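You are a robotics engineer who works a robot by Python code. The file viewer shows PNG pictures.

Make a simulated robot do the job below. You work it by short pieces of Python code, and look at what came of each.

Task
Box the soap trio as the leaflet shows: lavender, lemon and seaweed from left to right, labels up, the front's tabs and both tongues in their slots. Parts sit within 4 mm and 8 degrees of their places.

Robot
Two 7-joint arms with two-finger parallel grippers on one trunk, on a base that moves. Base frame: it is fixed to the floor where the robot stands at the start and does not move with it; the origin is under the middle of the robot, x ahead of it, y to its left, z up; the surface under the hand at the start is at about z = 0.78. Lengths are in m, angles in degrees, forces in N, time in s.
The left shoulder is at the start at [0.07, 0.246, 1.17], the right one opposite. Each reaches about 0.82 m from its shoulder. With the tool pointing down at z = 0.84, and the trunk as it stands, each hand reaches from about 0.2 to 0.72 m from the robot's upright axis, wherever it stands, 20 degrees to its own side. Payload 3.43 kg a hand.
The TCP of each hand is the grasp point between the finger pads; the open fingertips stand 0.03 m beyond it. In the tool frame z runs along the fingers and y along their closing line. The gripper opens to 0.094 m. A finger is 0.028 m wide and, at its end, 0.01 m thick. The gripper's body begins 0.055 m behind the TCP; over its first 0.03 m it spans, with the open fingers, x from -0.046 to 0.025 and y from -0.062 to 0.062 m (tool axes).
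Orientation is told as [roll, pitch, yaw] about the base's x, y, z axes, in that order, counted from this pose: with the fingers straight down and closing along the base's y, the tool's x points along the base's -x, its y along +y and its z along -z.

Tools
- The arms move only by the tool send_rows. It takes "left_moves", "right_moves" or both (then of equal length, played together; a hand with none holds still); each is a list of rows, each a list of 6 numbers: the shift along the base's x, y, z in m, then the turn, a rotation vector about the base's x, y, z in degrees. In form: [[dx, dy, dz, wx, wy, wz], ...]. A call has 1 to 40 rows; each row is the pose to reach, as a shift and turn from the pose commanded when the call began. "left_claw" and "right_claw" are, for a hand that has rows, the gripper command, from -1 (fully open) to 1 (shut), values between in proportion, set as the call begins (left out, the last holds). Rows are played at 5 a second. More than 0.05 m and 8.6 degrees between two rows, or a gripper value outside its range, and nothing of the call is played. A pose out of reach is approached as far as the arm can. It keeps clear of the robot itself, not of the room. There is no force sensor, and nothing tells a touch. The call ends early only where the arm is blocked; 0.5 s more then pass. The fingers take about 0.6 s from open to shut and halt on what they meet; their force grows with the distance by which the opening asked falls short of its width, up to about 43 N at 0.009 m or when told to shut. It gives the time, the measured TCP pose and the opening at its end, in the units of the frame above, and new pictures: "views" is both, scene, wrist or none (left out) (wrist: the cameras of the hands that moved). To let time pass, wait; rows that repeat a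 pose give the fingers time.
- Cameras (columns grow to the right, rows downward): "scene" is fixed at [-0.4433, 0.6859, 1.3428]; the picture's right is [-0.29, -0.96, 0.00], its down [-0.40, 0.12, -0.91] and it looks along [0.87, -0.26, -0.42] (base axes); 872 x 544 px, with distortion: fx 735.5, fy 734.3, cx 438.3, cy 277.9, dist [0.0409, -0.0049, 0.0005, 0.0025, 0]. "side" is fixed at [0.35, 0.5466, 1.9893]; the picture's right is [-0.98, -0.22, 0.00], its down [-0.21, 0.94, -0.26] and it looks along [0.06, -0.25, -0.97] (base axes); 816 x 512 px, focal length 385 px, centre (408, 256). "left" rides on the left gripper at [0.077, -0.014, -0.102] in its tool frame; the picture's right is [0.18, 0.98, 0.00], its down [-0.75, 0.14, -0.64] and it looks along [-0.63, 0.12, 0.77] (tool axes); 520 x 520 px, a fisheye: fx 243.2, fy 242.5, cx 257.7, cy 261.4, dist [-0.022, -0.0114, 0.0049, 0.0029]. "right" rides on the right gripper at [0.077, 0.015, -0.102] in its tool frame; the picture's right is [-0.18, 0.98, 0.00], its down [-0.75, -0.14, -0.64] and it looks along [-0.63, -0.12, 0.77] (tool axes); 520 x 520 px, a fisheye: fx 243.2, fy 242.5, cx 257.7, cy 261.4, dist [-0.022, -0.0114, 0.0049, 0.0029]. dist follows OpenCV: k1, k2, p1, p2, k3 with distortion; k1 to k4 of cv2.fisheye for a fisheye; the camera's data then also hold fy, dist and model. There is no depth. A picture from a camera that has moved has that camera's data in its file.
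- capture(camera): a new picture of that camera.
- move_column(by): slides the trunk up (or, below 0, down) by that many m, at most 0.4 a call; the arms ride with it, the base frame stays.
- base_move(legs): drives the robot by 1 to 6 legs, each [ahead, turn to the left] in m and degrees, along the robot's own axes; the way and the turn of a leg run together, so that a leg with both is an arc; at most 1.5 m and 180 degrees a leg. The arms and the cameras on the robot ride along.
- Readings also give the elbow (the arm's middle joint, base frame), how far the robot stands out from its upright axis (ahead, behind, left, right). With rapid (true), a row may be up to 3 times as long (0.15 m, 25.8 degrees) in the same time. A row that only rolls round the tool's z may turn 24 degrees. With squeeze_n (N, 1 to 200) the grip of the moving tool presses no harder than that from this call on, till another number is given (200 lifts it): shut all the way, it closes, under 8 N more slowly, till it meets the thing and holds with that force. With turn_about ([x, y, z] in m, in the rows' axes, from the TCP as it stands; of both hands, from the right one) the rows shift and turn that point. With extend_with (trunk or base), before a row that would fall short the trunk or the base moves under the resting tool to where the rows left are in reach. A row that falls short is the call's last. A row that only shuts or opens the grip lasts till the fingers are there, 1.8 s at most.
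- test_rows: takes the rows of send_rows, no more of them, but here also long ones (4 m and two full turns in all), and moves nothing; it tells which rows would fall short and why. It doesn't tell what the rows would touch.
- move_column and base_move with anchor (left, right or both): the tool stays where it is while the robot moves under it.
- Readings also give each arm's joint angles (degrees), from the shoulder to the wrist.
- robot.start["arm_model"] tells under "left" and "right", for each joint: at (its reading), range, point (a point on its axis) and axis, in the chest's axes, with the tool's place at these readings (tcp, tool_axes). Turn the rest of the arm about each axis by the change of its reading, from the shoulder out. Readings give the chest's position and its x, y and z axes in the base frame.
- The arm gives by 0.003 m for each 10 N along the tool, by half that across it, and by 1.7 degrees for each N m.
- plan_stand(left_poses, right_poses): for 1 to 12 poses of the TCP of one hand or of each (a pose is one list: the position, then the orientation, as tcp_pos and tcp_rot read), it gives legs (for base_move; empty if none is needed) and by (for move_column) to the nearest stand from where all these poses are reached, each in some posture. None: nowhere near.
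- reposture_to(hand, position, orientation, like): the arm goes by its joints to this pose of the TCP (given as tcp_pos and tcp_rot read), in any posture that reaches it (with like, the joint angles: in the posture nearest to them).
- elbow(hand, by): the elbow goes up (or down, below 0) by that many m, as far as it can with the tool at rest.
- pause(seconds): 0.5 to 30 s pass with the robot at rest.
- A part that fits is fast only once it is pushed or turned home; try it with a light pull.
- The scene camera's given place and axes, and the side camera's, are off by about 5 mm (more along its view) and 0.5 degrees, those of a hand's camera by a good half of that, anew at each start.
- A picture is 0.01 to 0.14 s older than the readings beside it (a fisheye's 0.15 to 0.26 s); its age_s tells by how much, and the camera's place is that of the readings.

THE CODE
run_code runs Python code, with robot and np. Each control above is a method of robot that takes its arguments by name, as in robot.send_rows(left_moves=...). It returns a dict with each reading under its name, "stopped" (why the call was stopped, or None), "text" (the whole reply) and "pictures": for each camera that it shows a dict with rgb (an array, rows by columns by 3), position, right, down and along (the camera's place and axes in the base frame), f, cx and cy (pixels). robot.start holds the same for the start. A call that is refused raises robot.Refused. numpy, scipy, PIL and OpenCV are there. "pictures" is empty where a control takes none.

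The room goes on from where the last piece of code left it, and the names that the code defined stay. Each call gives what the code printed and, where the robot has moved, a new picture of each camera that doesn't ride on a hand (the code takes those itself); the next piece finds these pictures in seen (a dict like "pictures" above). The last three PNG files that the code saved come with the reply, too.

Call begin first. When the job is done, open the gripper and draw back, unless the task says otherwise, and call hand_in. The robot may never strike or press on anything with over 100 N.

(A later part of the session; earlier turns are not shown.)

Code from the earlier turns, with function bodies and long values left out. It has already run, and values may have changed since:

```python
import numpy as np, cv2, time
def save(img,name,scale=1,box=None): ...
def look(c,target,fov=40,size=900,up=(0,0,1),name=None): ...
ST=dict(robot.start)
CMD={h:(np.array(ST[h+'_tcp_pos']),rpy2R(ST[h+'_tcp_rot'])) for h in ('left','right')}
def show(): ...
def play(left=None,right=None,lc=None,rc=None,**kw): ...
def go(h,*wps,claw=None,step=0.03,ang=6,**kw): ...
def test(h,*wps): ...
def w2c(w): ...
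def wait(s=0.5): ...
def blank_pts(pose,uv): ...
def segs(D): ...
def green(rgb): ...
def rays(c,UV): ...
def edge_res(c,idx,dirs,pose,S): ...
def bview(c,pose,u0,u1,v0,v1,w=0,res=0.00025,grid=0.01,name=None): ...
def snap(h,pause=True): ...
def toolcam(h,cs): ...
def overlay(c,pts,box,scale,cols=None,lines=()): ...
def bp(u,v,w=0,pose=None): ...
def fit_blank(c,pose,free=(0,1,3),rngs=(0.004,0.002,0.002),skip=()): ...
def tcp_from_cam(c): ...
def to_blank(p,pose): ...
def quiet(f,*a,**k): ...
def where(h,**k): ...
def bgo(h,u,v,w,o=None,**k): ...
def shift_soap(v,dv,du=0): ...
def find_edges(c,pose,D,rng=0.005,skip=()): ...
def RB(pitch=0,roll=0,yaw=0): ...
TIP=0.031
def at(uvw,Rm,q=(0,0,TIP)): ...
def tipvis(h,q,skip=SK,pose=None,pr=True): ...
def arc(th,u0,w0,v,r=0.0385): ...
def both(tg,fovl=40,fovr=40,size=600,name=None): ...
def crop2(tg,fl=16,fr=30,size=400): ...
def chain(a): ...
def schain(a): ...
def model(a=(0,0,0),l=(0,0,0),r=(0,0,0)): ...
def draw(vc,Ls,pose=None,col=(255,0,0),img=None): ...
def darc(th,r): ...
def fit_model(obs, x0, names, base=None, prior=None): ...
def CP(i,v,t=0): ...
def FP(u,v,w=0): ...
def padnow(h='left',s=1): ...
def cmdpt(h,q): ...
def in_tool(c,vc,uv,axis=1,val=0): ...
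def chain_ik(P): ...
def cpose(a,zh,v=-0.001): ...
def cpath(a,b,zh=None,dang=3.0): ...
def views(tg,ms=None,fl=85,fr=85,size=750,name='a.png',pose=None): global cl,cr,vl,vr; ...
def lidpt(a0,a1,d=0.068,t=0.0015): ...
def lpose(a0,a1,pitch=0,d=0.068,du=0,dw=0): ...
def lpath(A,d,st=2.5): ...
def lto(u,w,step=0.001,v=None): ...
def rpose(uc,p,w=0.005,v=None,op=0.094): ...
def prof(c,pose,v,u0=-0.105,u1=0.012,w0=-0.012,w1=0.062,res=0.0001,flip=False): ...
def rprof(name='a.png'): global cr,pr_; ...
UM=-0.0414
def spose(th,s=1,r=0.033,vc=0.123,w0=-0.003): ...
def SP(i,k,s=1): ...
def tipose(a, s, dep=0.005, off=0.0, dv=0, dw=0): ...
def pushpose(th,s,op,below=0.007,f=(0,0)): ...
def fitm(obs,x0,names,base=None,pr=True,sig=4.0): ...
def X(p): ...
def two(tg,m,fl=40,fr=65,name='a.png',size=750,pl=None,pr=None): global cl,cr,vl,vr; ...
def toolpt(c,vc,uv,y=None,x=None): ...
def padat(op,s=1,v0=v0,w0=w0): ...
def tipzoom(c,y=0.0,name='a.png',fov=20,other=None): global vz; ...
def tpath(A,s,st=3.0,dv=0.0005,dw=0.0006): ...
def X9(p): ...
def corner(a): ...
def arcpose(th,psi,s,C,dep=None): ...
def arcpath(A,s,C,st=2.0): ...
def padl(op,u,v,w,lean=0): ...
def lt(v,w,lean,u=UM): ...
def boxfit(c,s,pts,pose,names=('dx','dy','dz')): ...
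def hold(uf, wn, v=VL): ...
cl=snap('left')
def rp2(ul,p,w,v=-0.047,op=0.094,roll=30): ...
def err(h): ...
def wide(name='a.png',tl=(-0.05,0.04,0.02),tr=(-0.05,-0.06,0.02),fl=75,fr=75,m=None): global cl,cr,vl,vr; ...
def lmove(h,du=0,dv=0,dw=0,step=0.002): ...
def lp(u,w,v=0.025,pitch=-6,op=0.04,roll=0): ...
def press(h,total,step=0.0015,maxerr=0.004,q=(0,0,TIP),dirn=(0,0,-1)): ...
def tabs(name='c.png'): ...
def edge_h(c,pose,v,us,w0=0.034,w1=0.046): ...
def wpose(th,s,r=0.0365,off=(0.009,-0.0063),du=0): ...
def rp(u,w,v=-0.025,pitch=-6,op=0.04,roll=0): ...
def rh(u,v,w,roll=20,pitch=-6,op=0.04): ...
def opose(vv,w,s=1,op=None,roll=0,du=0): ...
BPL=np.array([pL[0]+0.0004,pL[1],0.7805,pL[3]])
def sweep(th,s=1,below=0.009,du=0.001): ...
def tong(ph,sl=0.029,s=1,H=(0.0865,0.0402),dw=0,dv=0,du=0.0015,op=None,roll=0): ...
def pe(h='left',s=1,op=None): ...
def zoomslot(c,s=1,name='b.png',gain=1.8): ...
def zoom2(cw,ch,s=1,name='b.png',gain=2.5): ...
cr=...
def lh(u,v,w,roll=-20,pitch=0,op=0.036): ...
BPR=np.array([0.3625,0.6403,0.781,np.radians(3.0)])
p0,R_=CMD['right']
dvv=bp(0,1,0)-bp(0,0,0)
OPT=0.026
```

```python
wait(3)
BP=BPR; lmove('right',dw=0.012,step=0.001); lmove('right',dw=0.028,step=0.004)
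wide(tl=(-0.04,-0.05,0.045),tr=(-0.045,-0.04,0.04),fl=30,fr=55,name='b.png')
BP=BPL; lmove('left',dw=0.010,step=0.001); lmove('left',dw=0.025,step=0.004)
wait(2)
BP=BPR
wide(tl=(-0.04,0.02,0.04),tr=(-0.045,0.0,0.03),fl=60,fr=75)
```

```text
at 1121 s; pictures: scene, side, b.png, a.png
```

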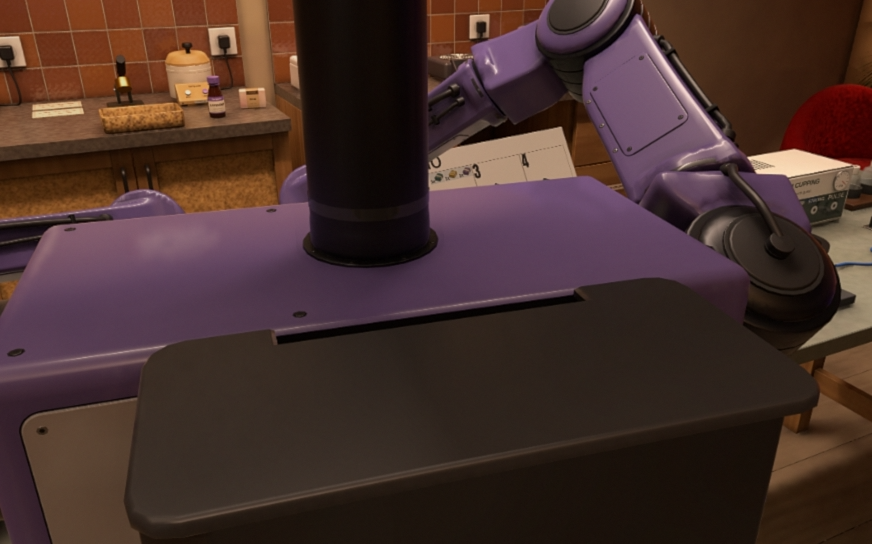

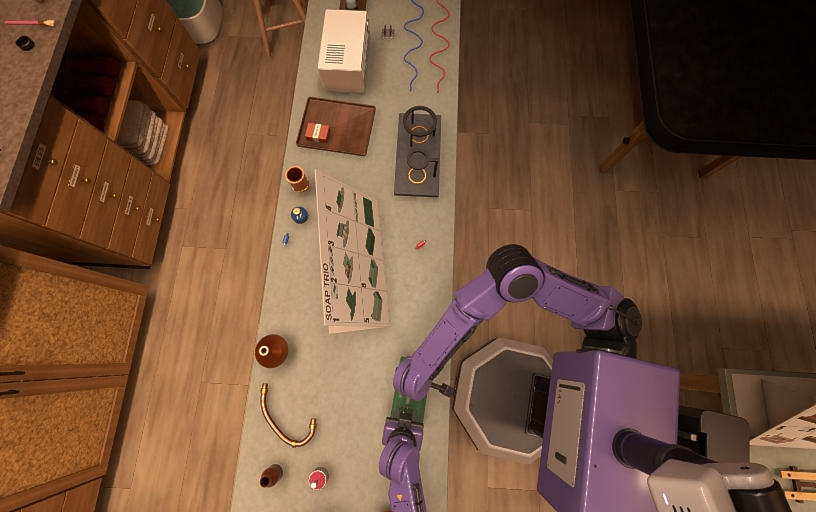

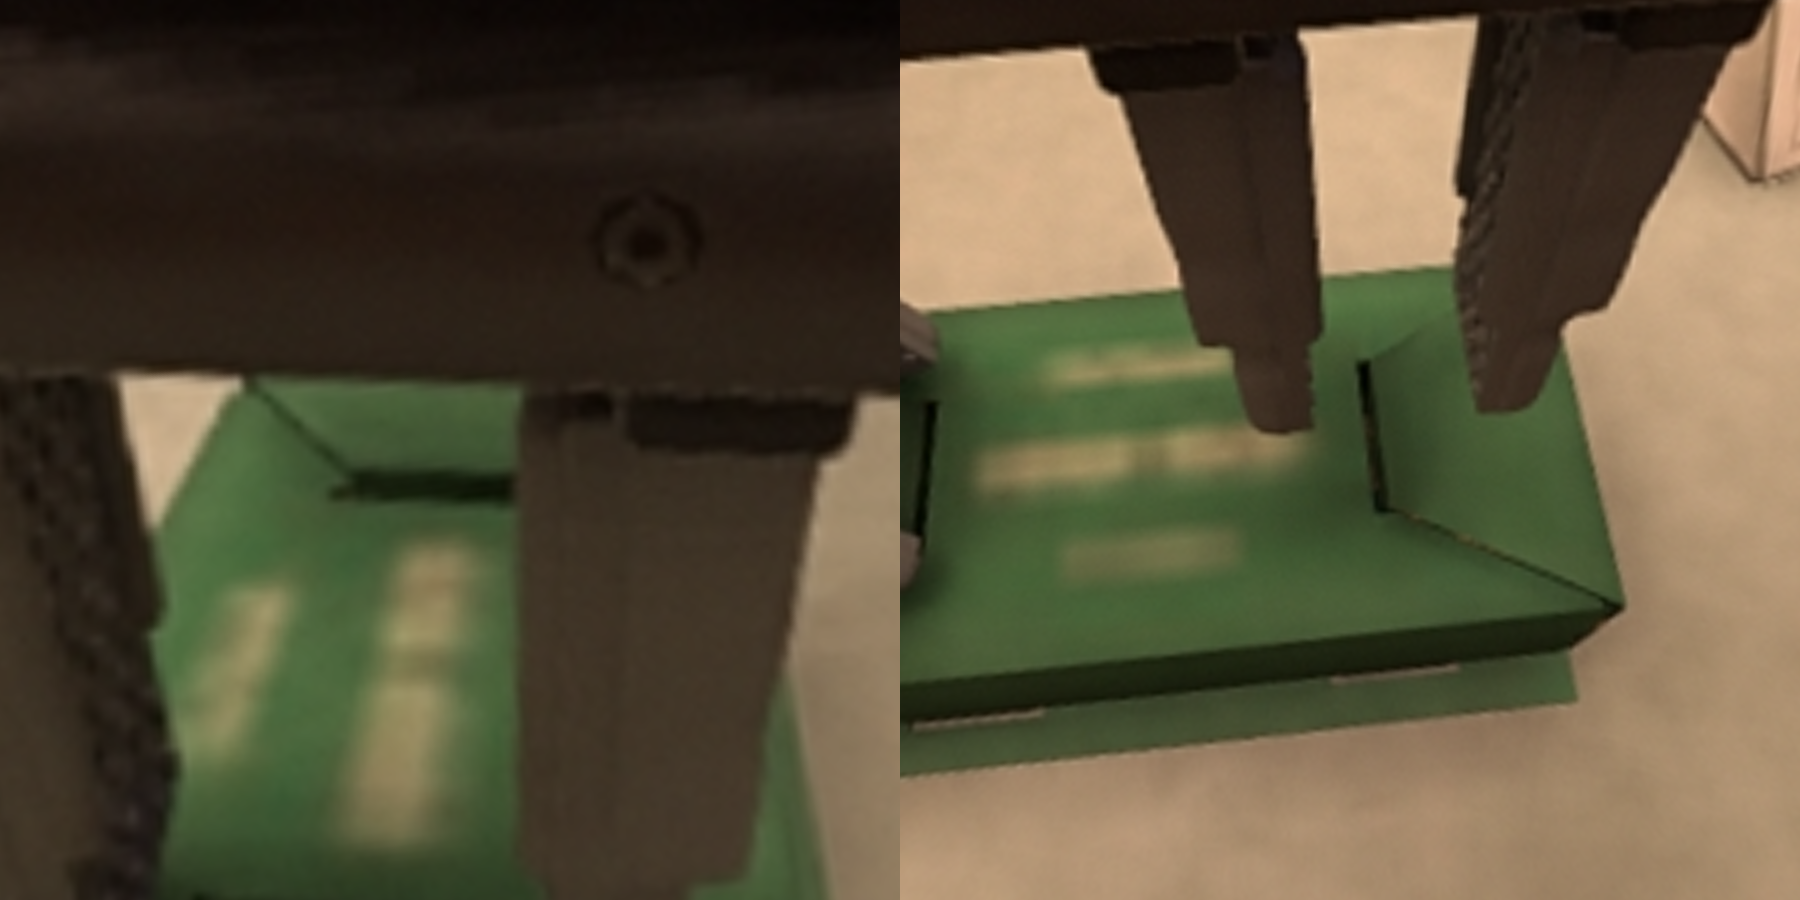

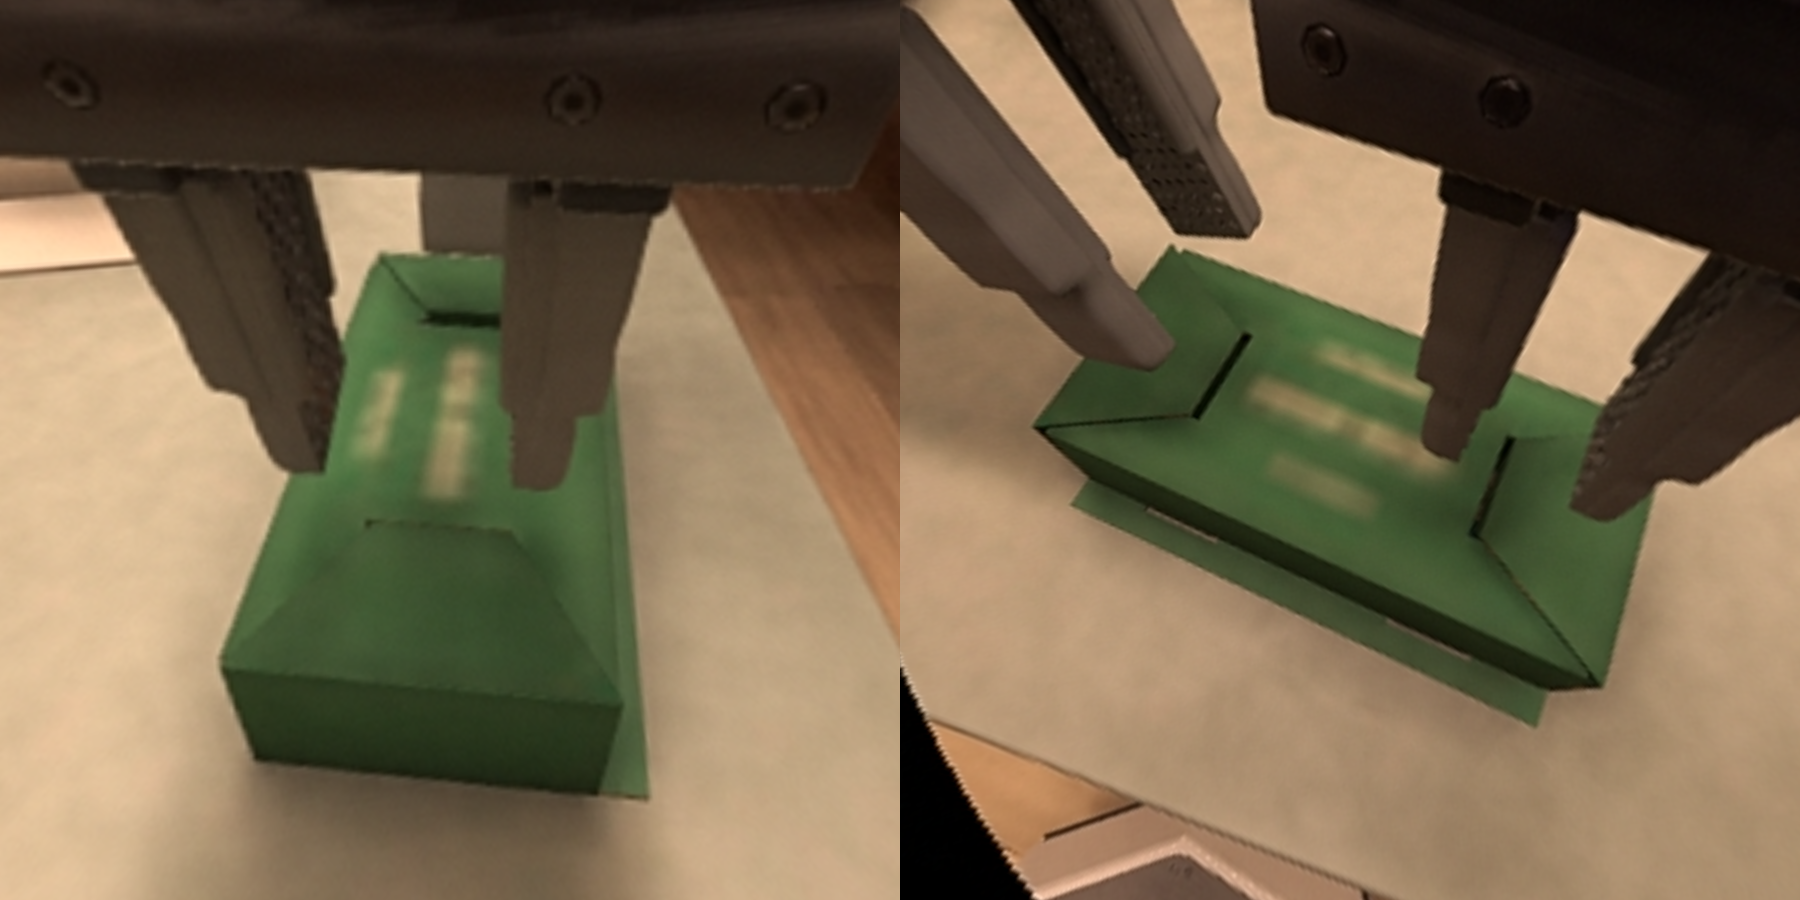

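```python
BP=BPL
go('left',at((-0.05,0.17,0.12),RB(0,-20,-90)),claw=-1,step=0.02,ang=6)
BP=BPR
go('right',at((-0.05,-0.03,0.11),RB(0,0,0)),claw=-1,step=0.015)
tg=at((-0.055,-0.015,0.085),RB(-40,0,0))
print(test('right',at((-0.055,-0.015,0.11),RB(-40,0,0)),tg))
```

```text
every row is in reach
at 1125 s; pictures: scene, side
```

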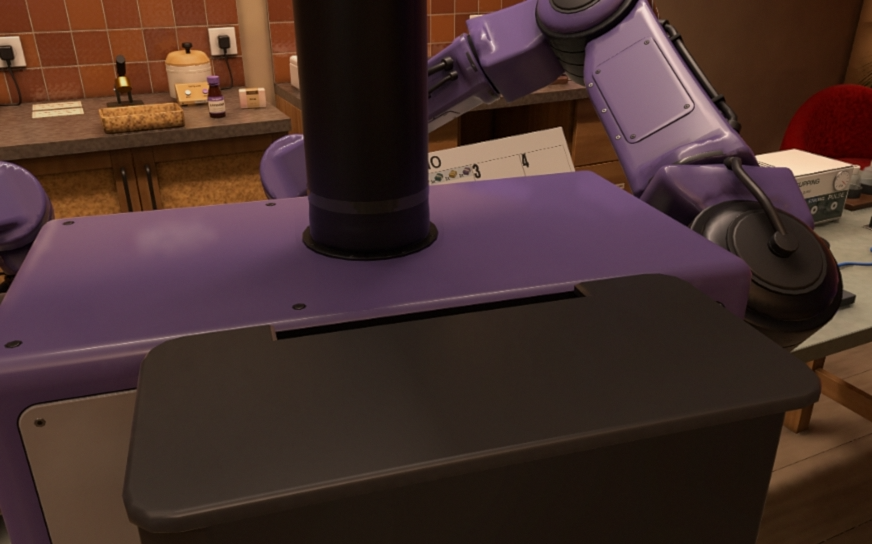

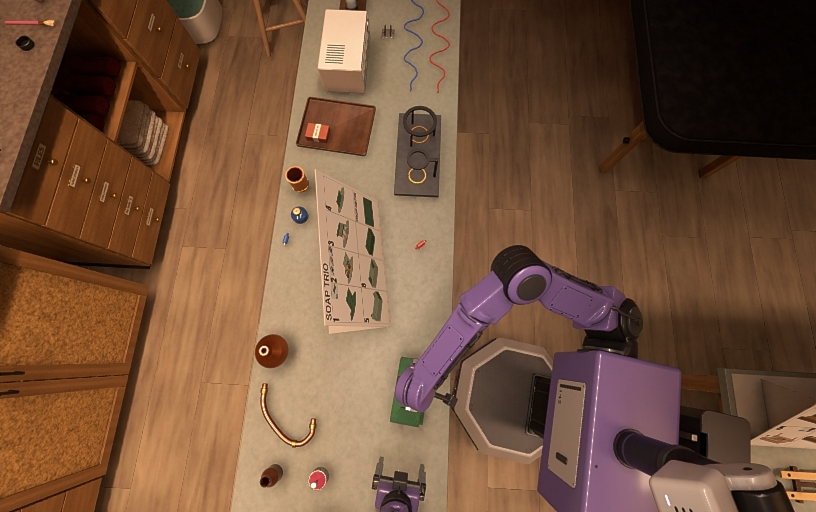

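```python
go('right',at((-0.055,-0.015,0.11),RB(-40,0,0)),tg,step=0.015,ang=5)
cr=snap('right'); cl=snap('left',False)
vr=look(cr,bp(-0.06,0,0.02),fov=75,size=1600); save(np.clip(vr['rgb'][450:1150]*1.4,0,255).astype(np.uint8),'a.png')
z=[look(cr,bp(-0.083,s*0.055,0.01),fov=30,size=900)['rgb'] for s in (1,-1)]
save(np.clip(np.hstack(z)*1.8,0,255).astype(np.uint8),'b.png')
vl=look(cl,bp(-0.04,0.02,0.02),fov=40,size=900); save(vl['rgb'],'c.png')
show()
```

```text
left [0.3053 0.8231 0.9292] [0.1, -19.8, -86.9] w 0.0933 j [90.6, 68.0, 86.5, 117.1, -53.9, -85.0, -15.3] elb [0.0593, 1.1201, 1.123] err mm [ 1.1  2.4 -0.4]
right [0.2884 0.6232 0.8883] [-0.4, -39.6, 3.2] w 0.0942 j [136.6, -9.4, 43.5, 121.4, -100.5, -52.9, 149.7] elb [0.1336, 0.4418, 1.3165] err mm [-0.1  1.8 -1.4]
t 1128.3 base [-0.1471, 0.6193, -0.2] chest [-0.1475, 0.6183, 1.1254] stopped None
at 1128 s; pictures: scene, side, a.png, b.png, c.png
```

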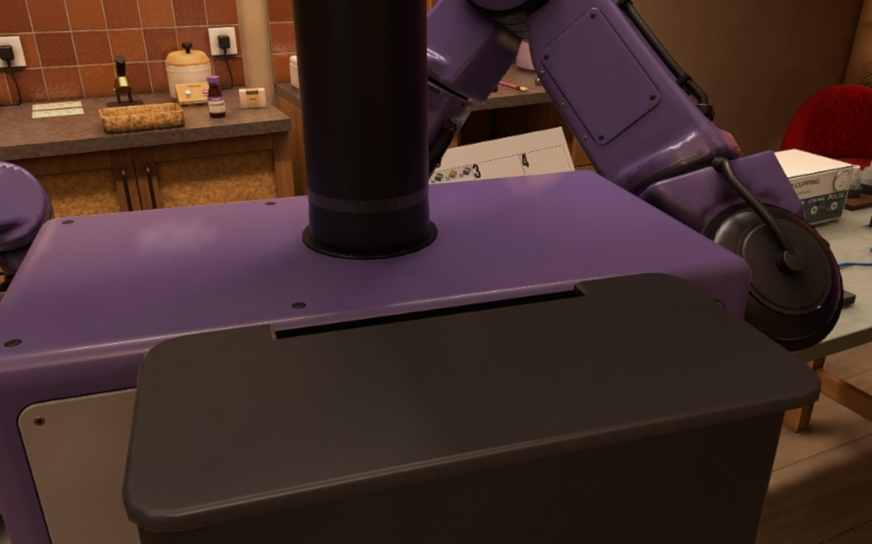

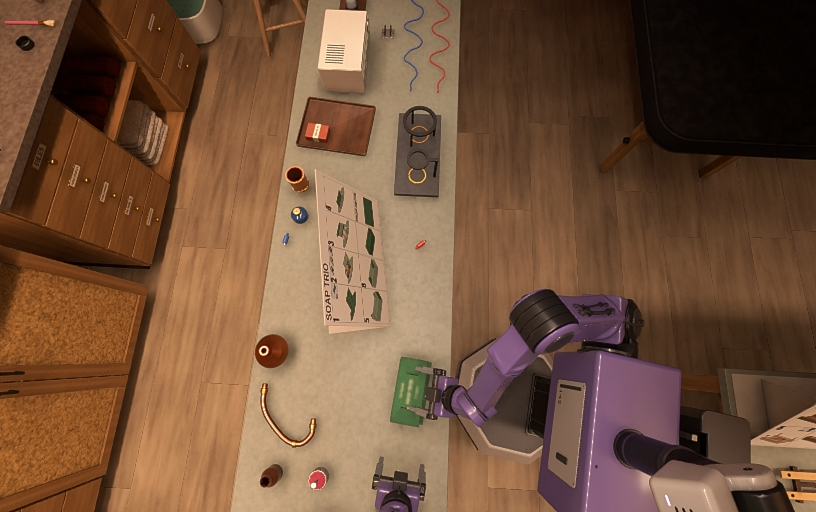

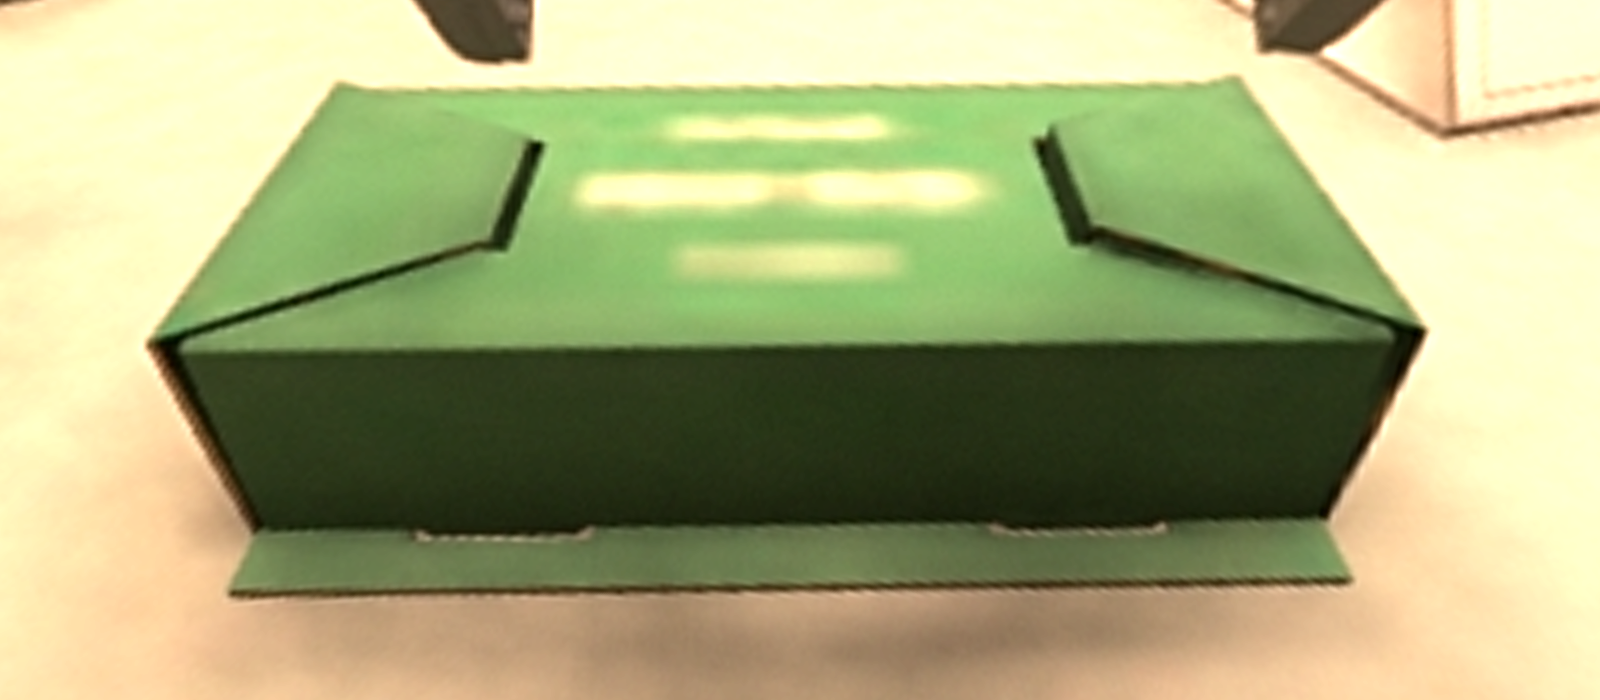

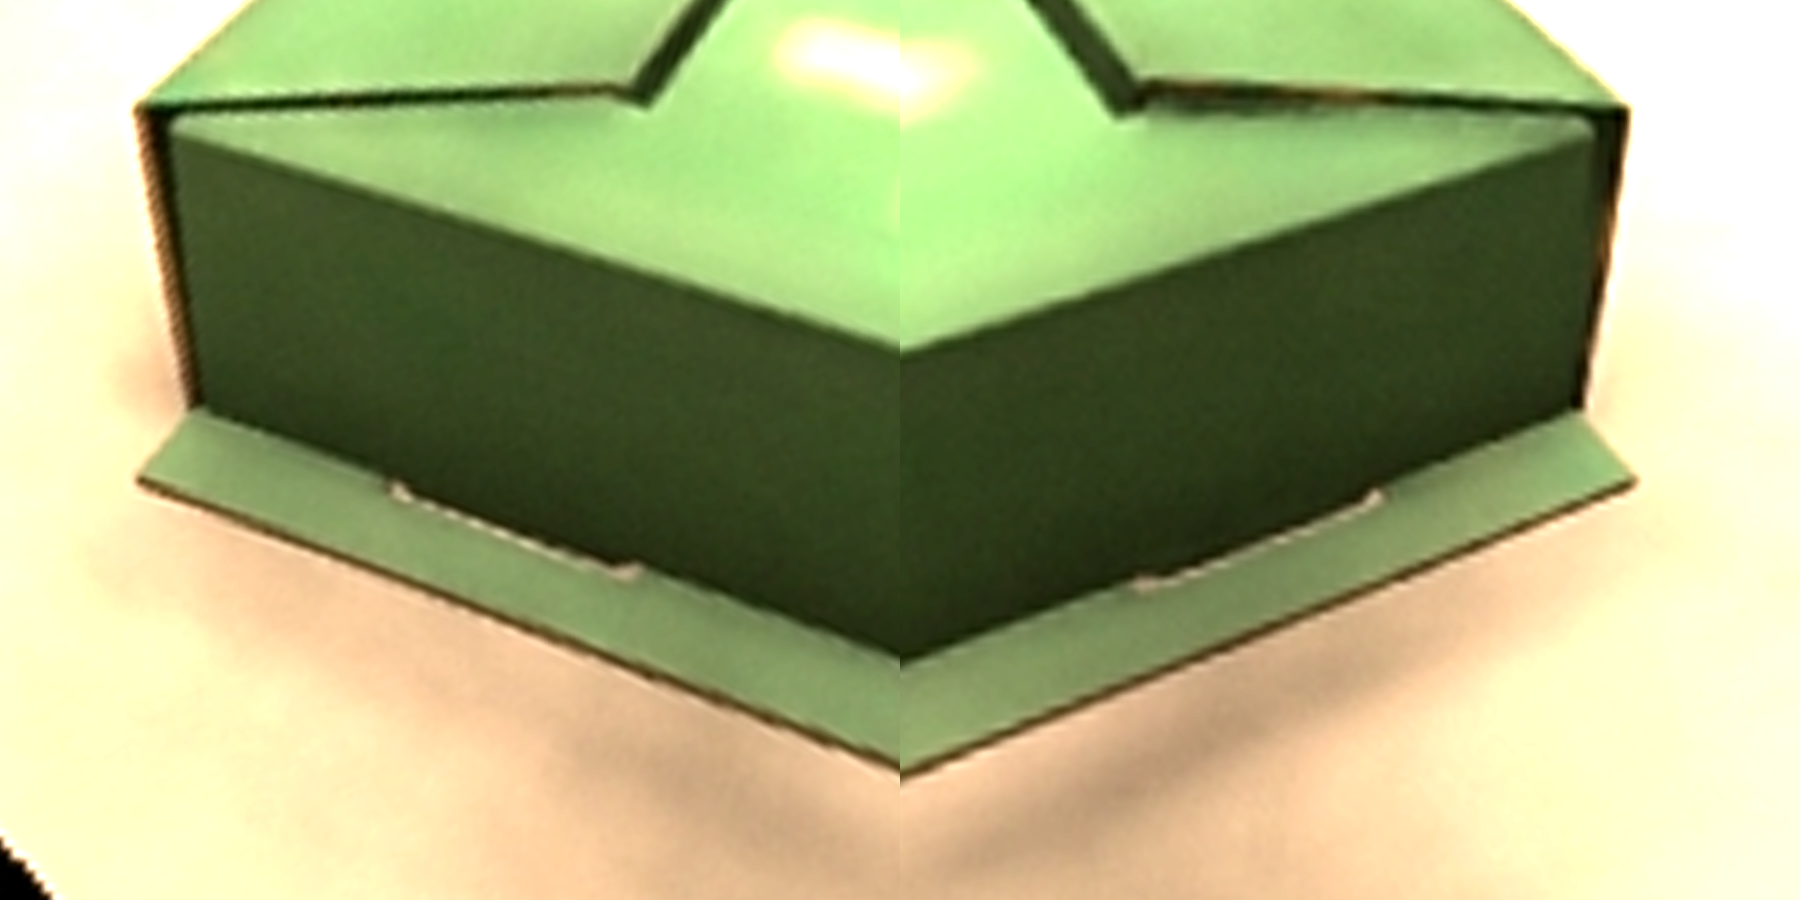

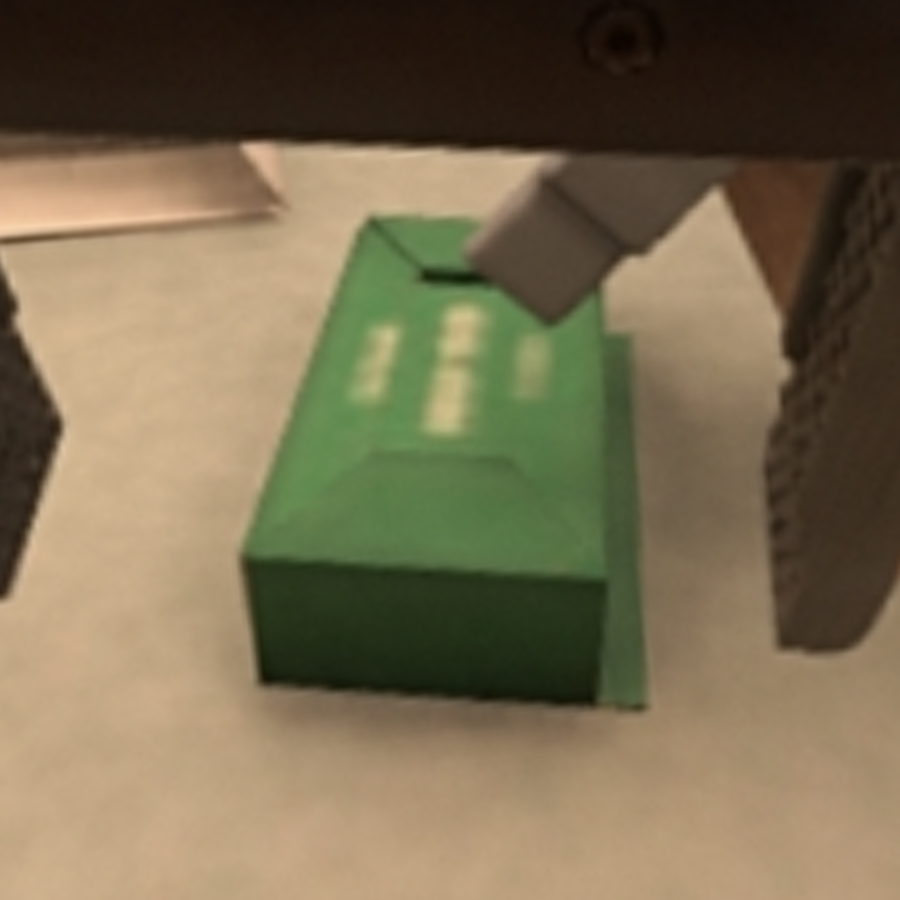

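```python
BP=BPR
go('right',at((-0.055,-0.015,0.11),RB(-40,0,0)),at((-0.05,-0.04,0.11),RB(0,0,0)),step=0.015,ang=5)
def rh2(u,v,w,roll=20): return at((u,v,w),RB(0,roll,90),(0.0135,0,TIP))
print(test('right',rh2(UM,-0.063,0.08),rh2(UM,-0.063,0.04)))
go('right',rh2(UM,-0.063,0.08),claw=w2c(0.030),step=0.012,ang=8)
go('right',rh2(UM-0.001,-0.064,0.052),step=0.005)
print(err('right'),ST['right_width'])
wide(tl=(-0.04,-0.02,0.04),tr=(-0.04,-0.05,0.04),fl=30,fr=60)
```

```text
every row is in reach
[ 0.1  0.9 -0.7] 0.0296
at 1136 s; pictures: scene, side, a.png
```

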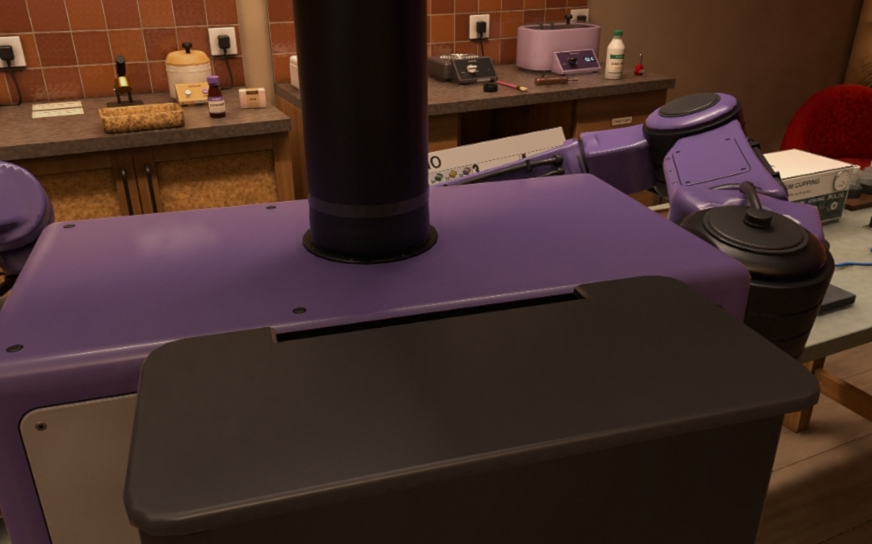

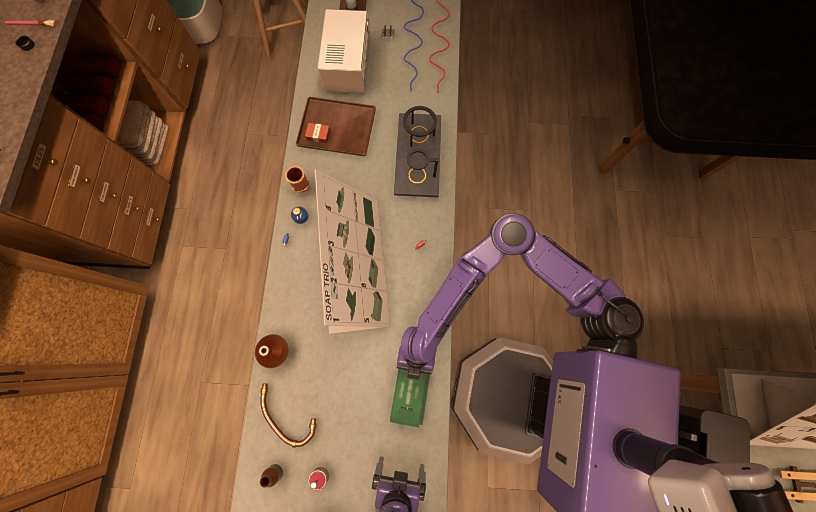

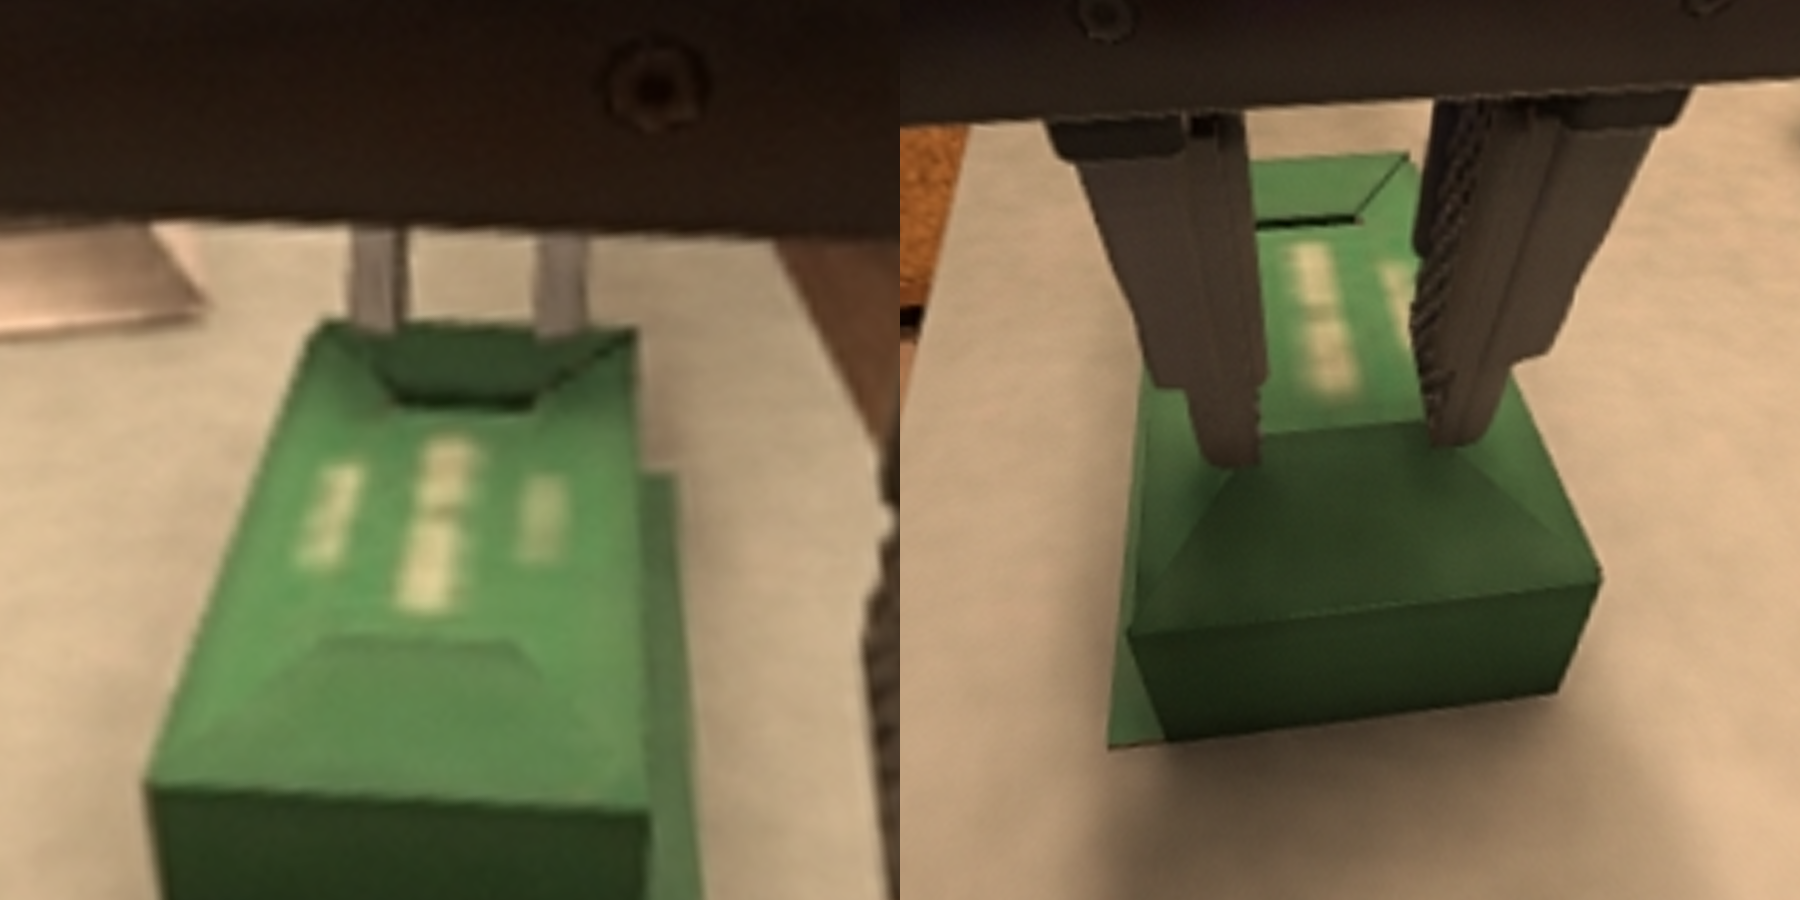

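```python
go('right',rh2(UM-0.001,-0.064,0.045),step=0.003)
press('right',0.011,step=0.0015,q=(0.0135,0,TIP),maxerr=0.003)
wait(10)
wide(tl=(-0.04,-0.05,0.04),tr=(-0.04,-0.05,0.04),fl=18,fr=50,name='b.png')
lmove('right',dw=0.010,step=0.001); lmove('right',dw=0.03,step=0.005)
wait(1)
wide(tl=(-0.04,-0.05,0.04),tr=(-0.04,-0.05,0.04),fl=18,fr=50)
```

```text
cmd [-42.4 -64.   43.5] meas [-41.3 -62.7  42.6]
cmd [-42.4 -64.   42. ] meas [-41.2 -61.7  42. ]
cmd [-42.4 -64.   40.5] meas [-41.  -61.6  41.6]
cmd [-42.4 -64.   39. ] meas [-41.1 -62.4  41.8]
cmd [-42.4 -64.   37.5] meas [-41.  -62.2  41.4]
contact
at 1156 s; pictures: scene, side, b.png, a.png
```

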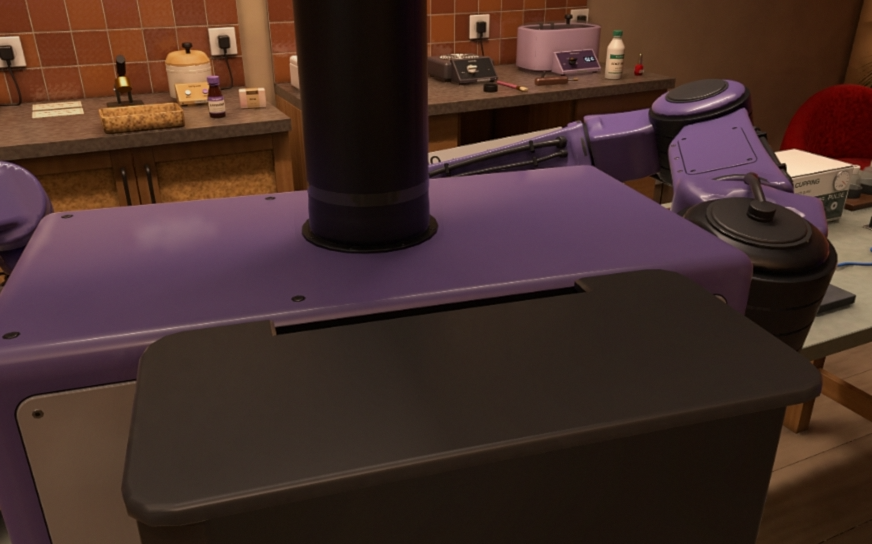

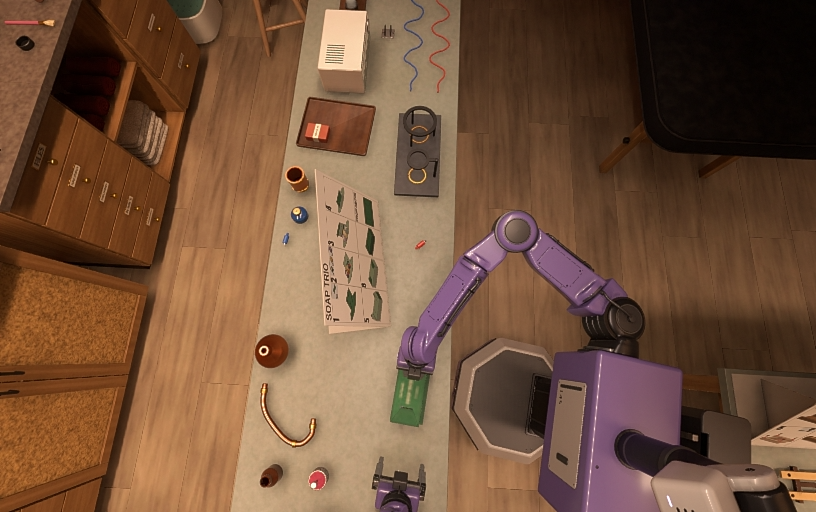

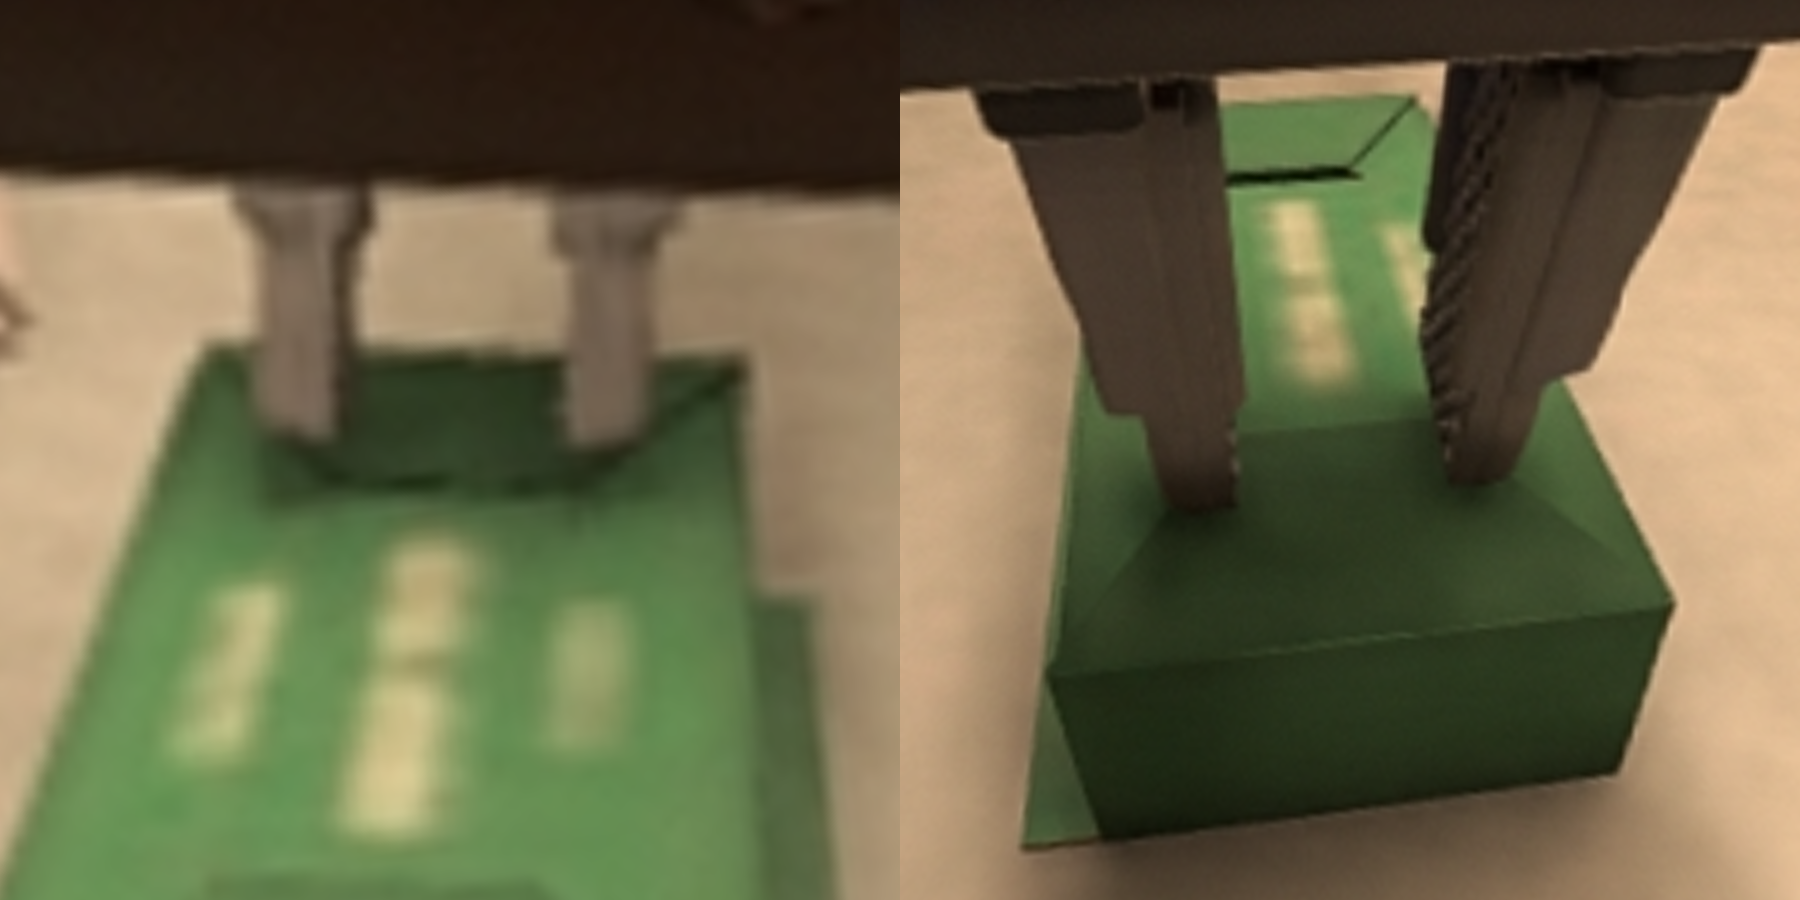

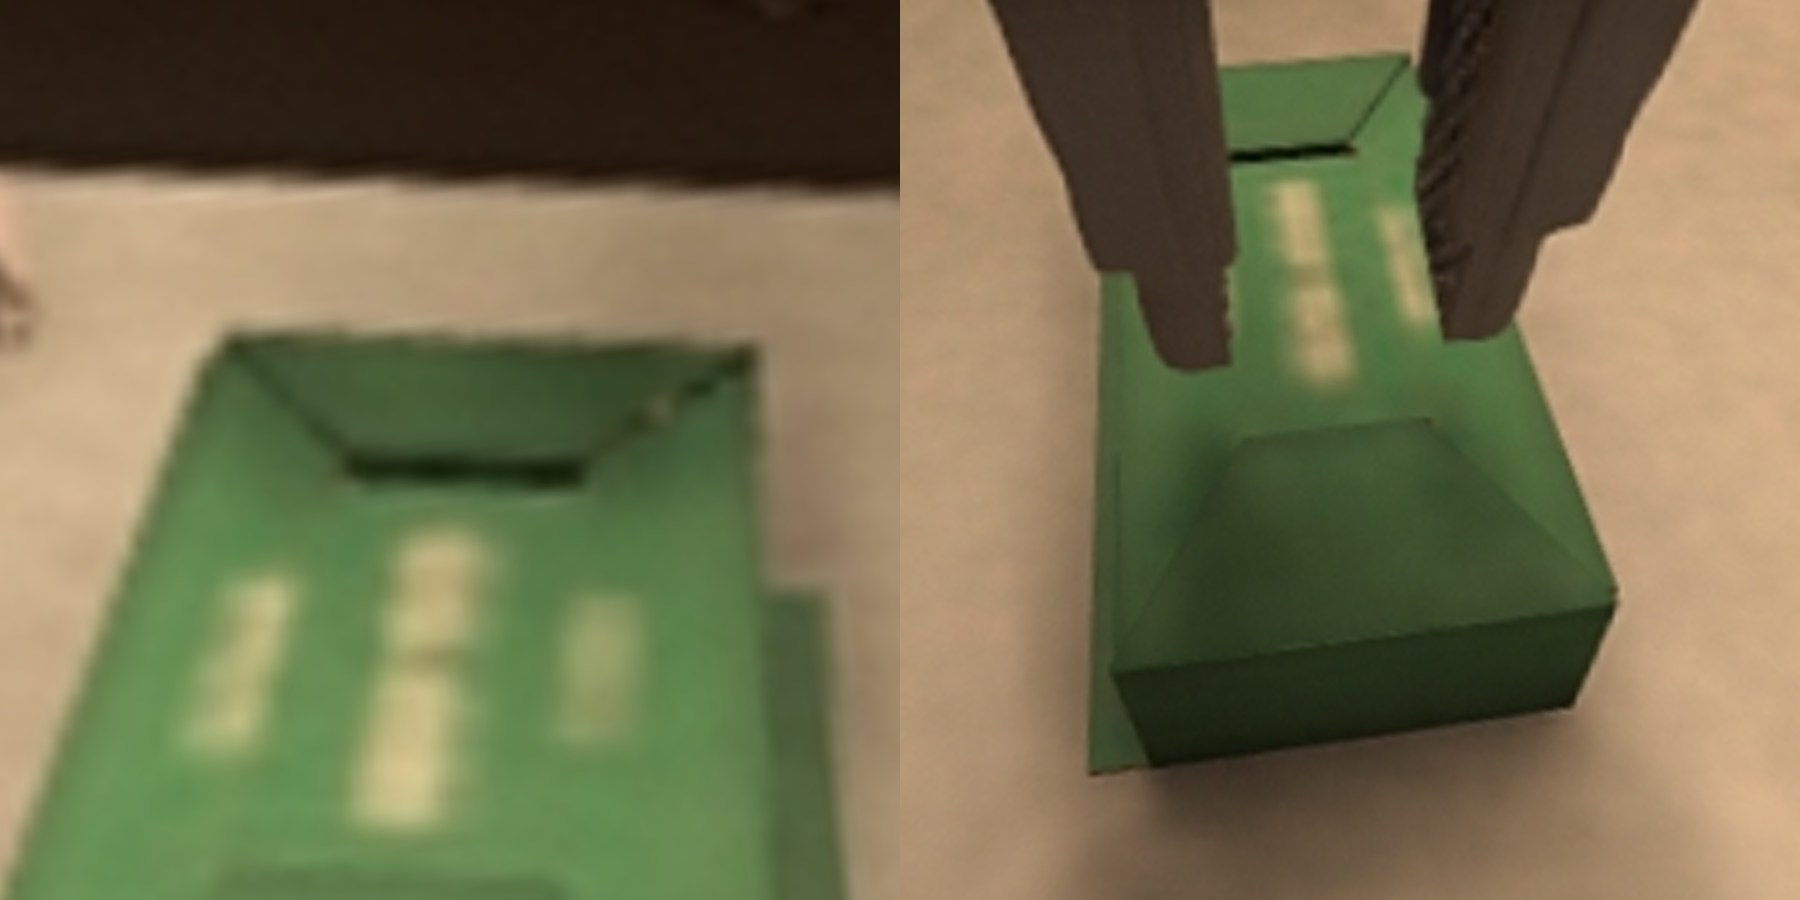

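```python
def front(name='a.png'):
    global cr,vr
    go('right',at((-0.05,-0.04,0.11),RB(0,0,0)),claw=-1,step=0.015,ang=8)
    go('right',at((-0.055,-0.015,0.11),RB(-40,0,0)),tg,step=0.015,ang=5)
    cr=snap('right')
    vr=look(cr,bp(-0.06,0,0.02),fov=75,size=1600); save(np.clip(vr['rgb'][450:1150]*1.4,0,255).astype(np.uint8),name)
front()
z=[look(cr,bp(-0.06,s*0.062,0.04),fov=22,size=900)['rgb'] for s in (1,-1)]
save(np.clip(np.hstack(z)*1.5,0,255).astype(np.uint8),'b.png')
```

```text
at 1162 s; pictures: scene, side, a.png, b.png
```

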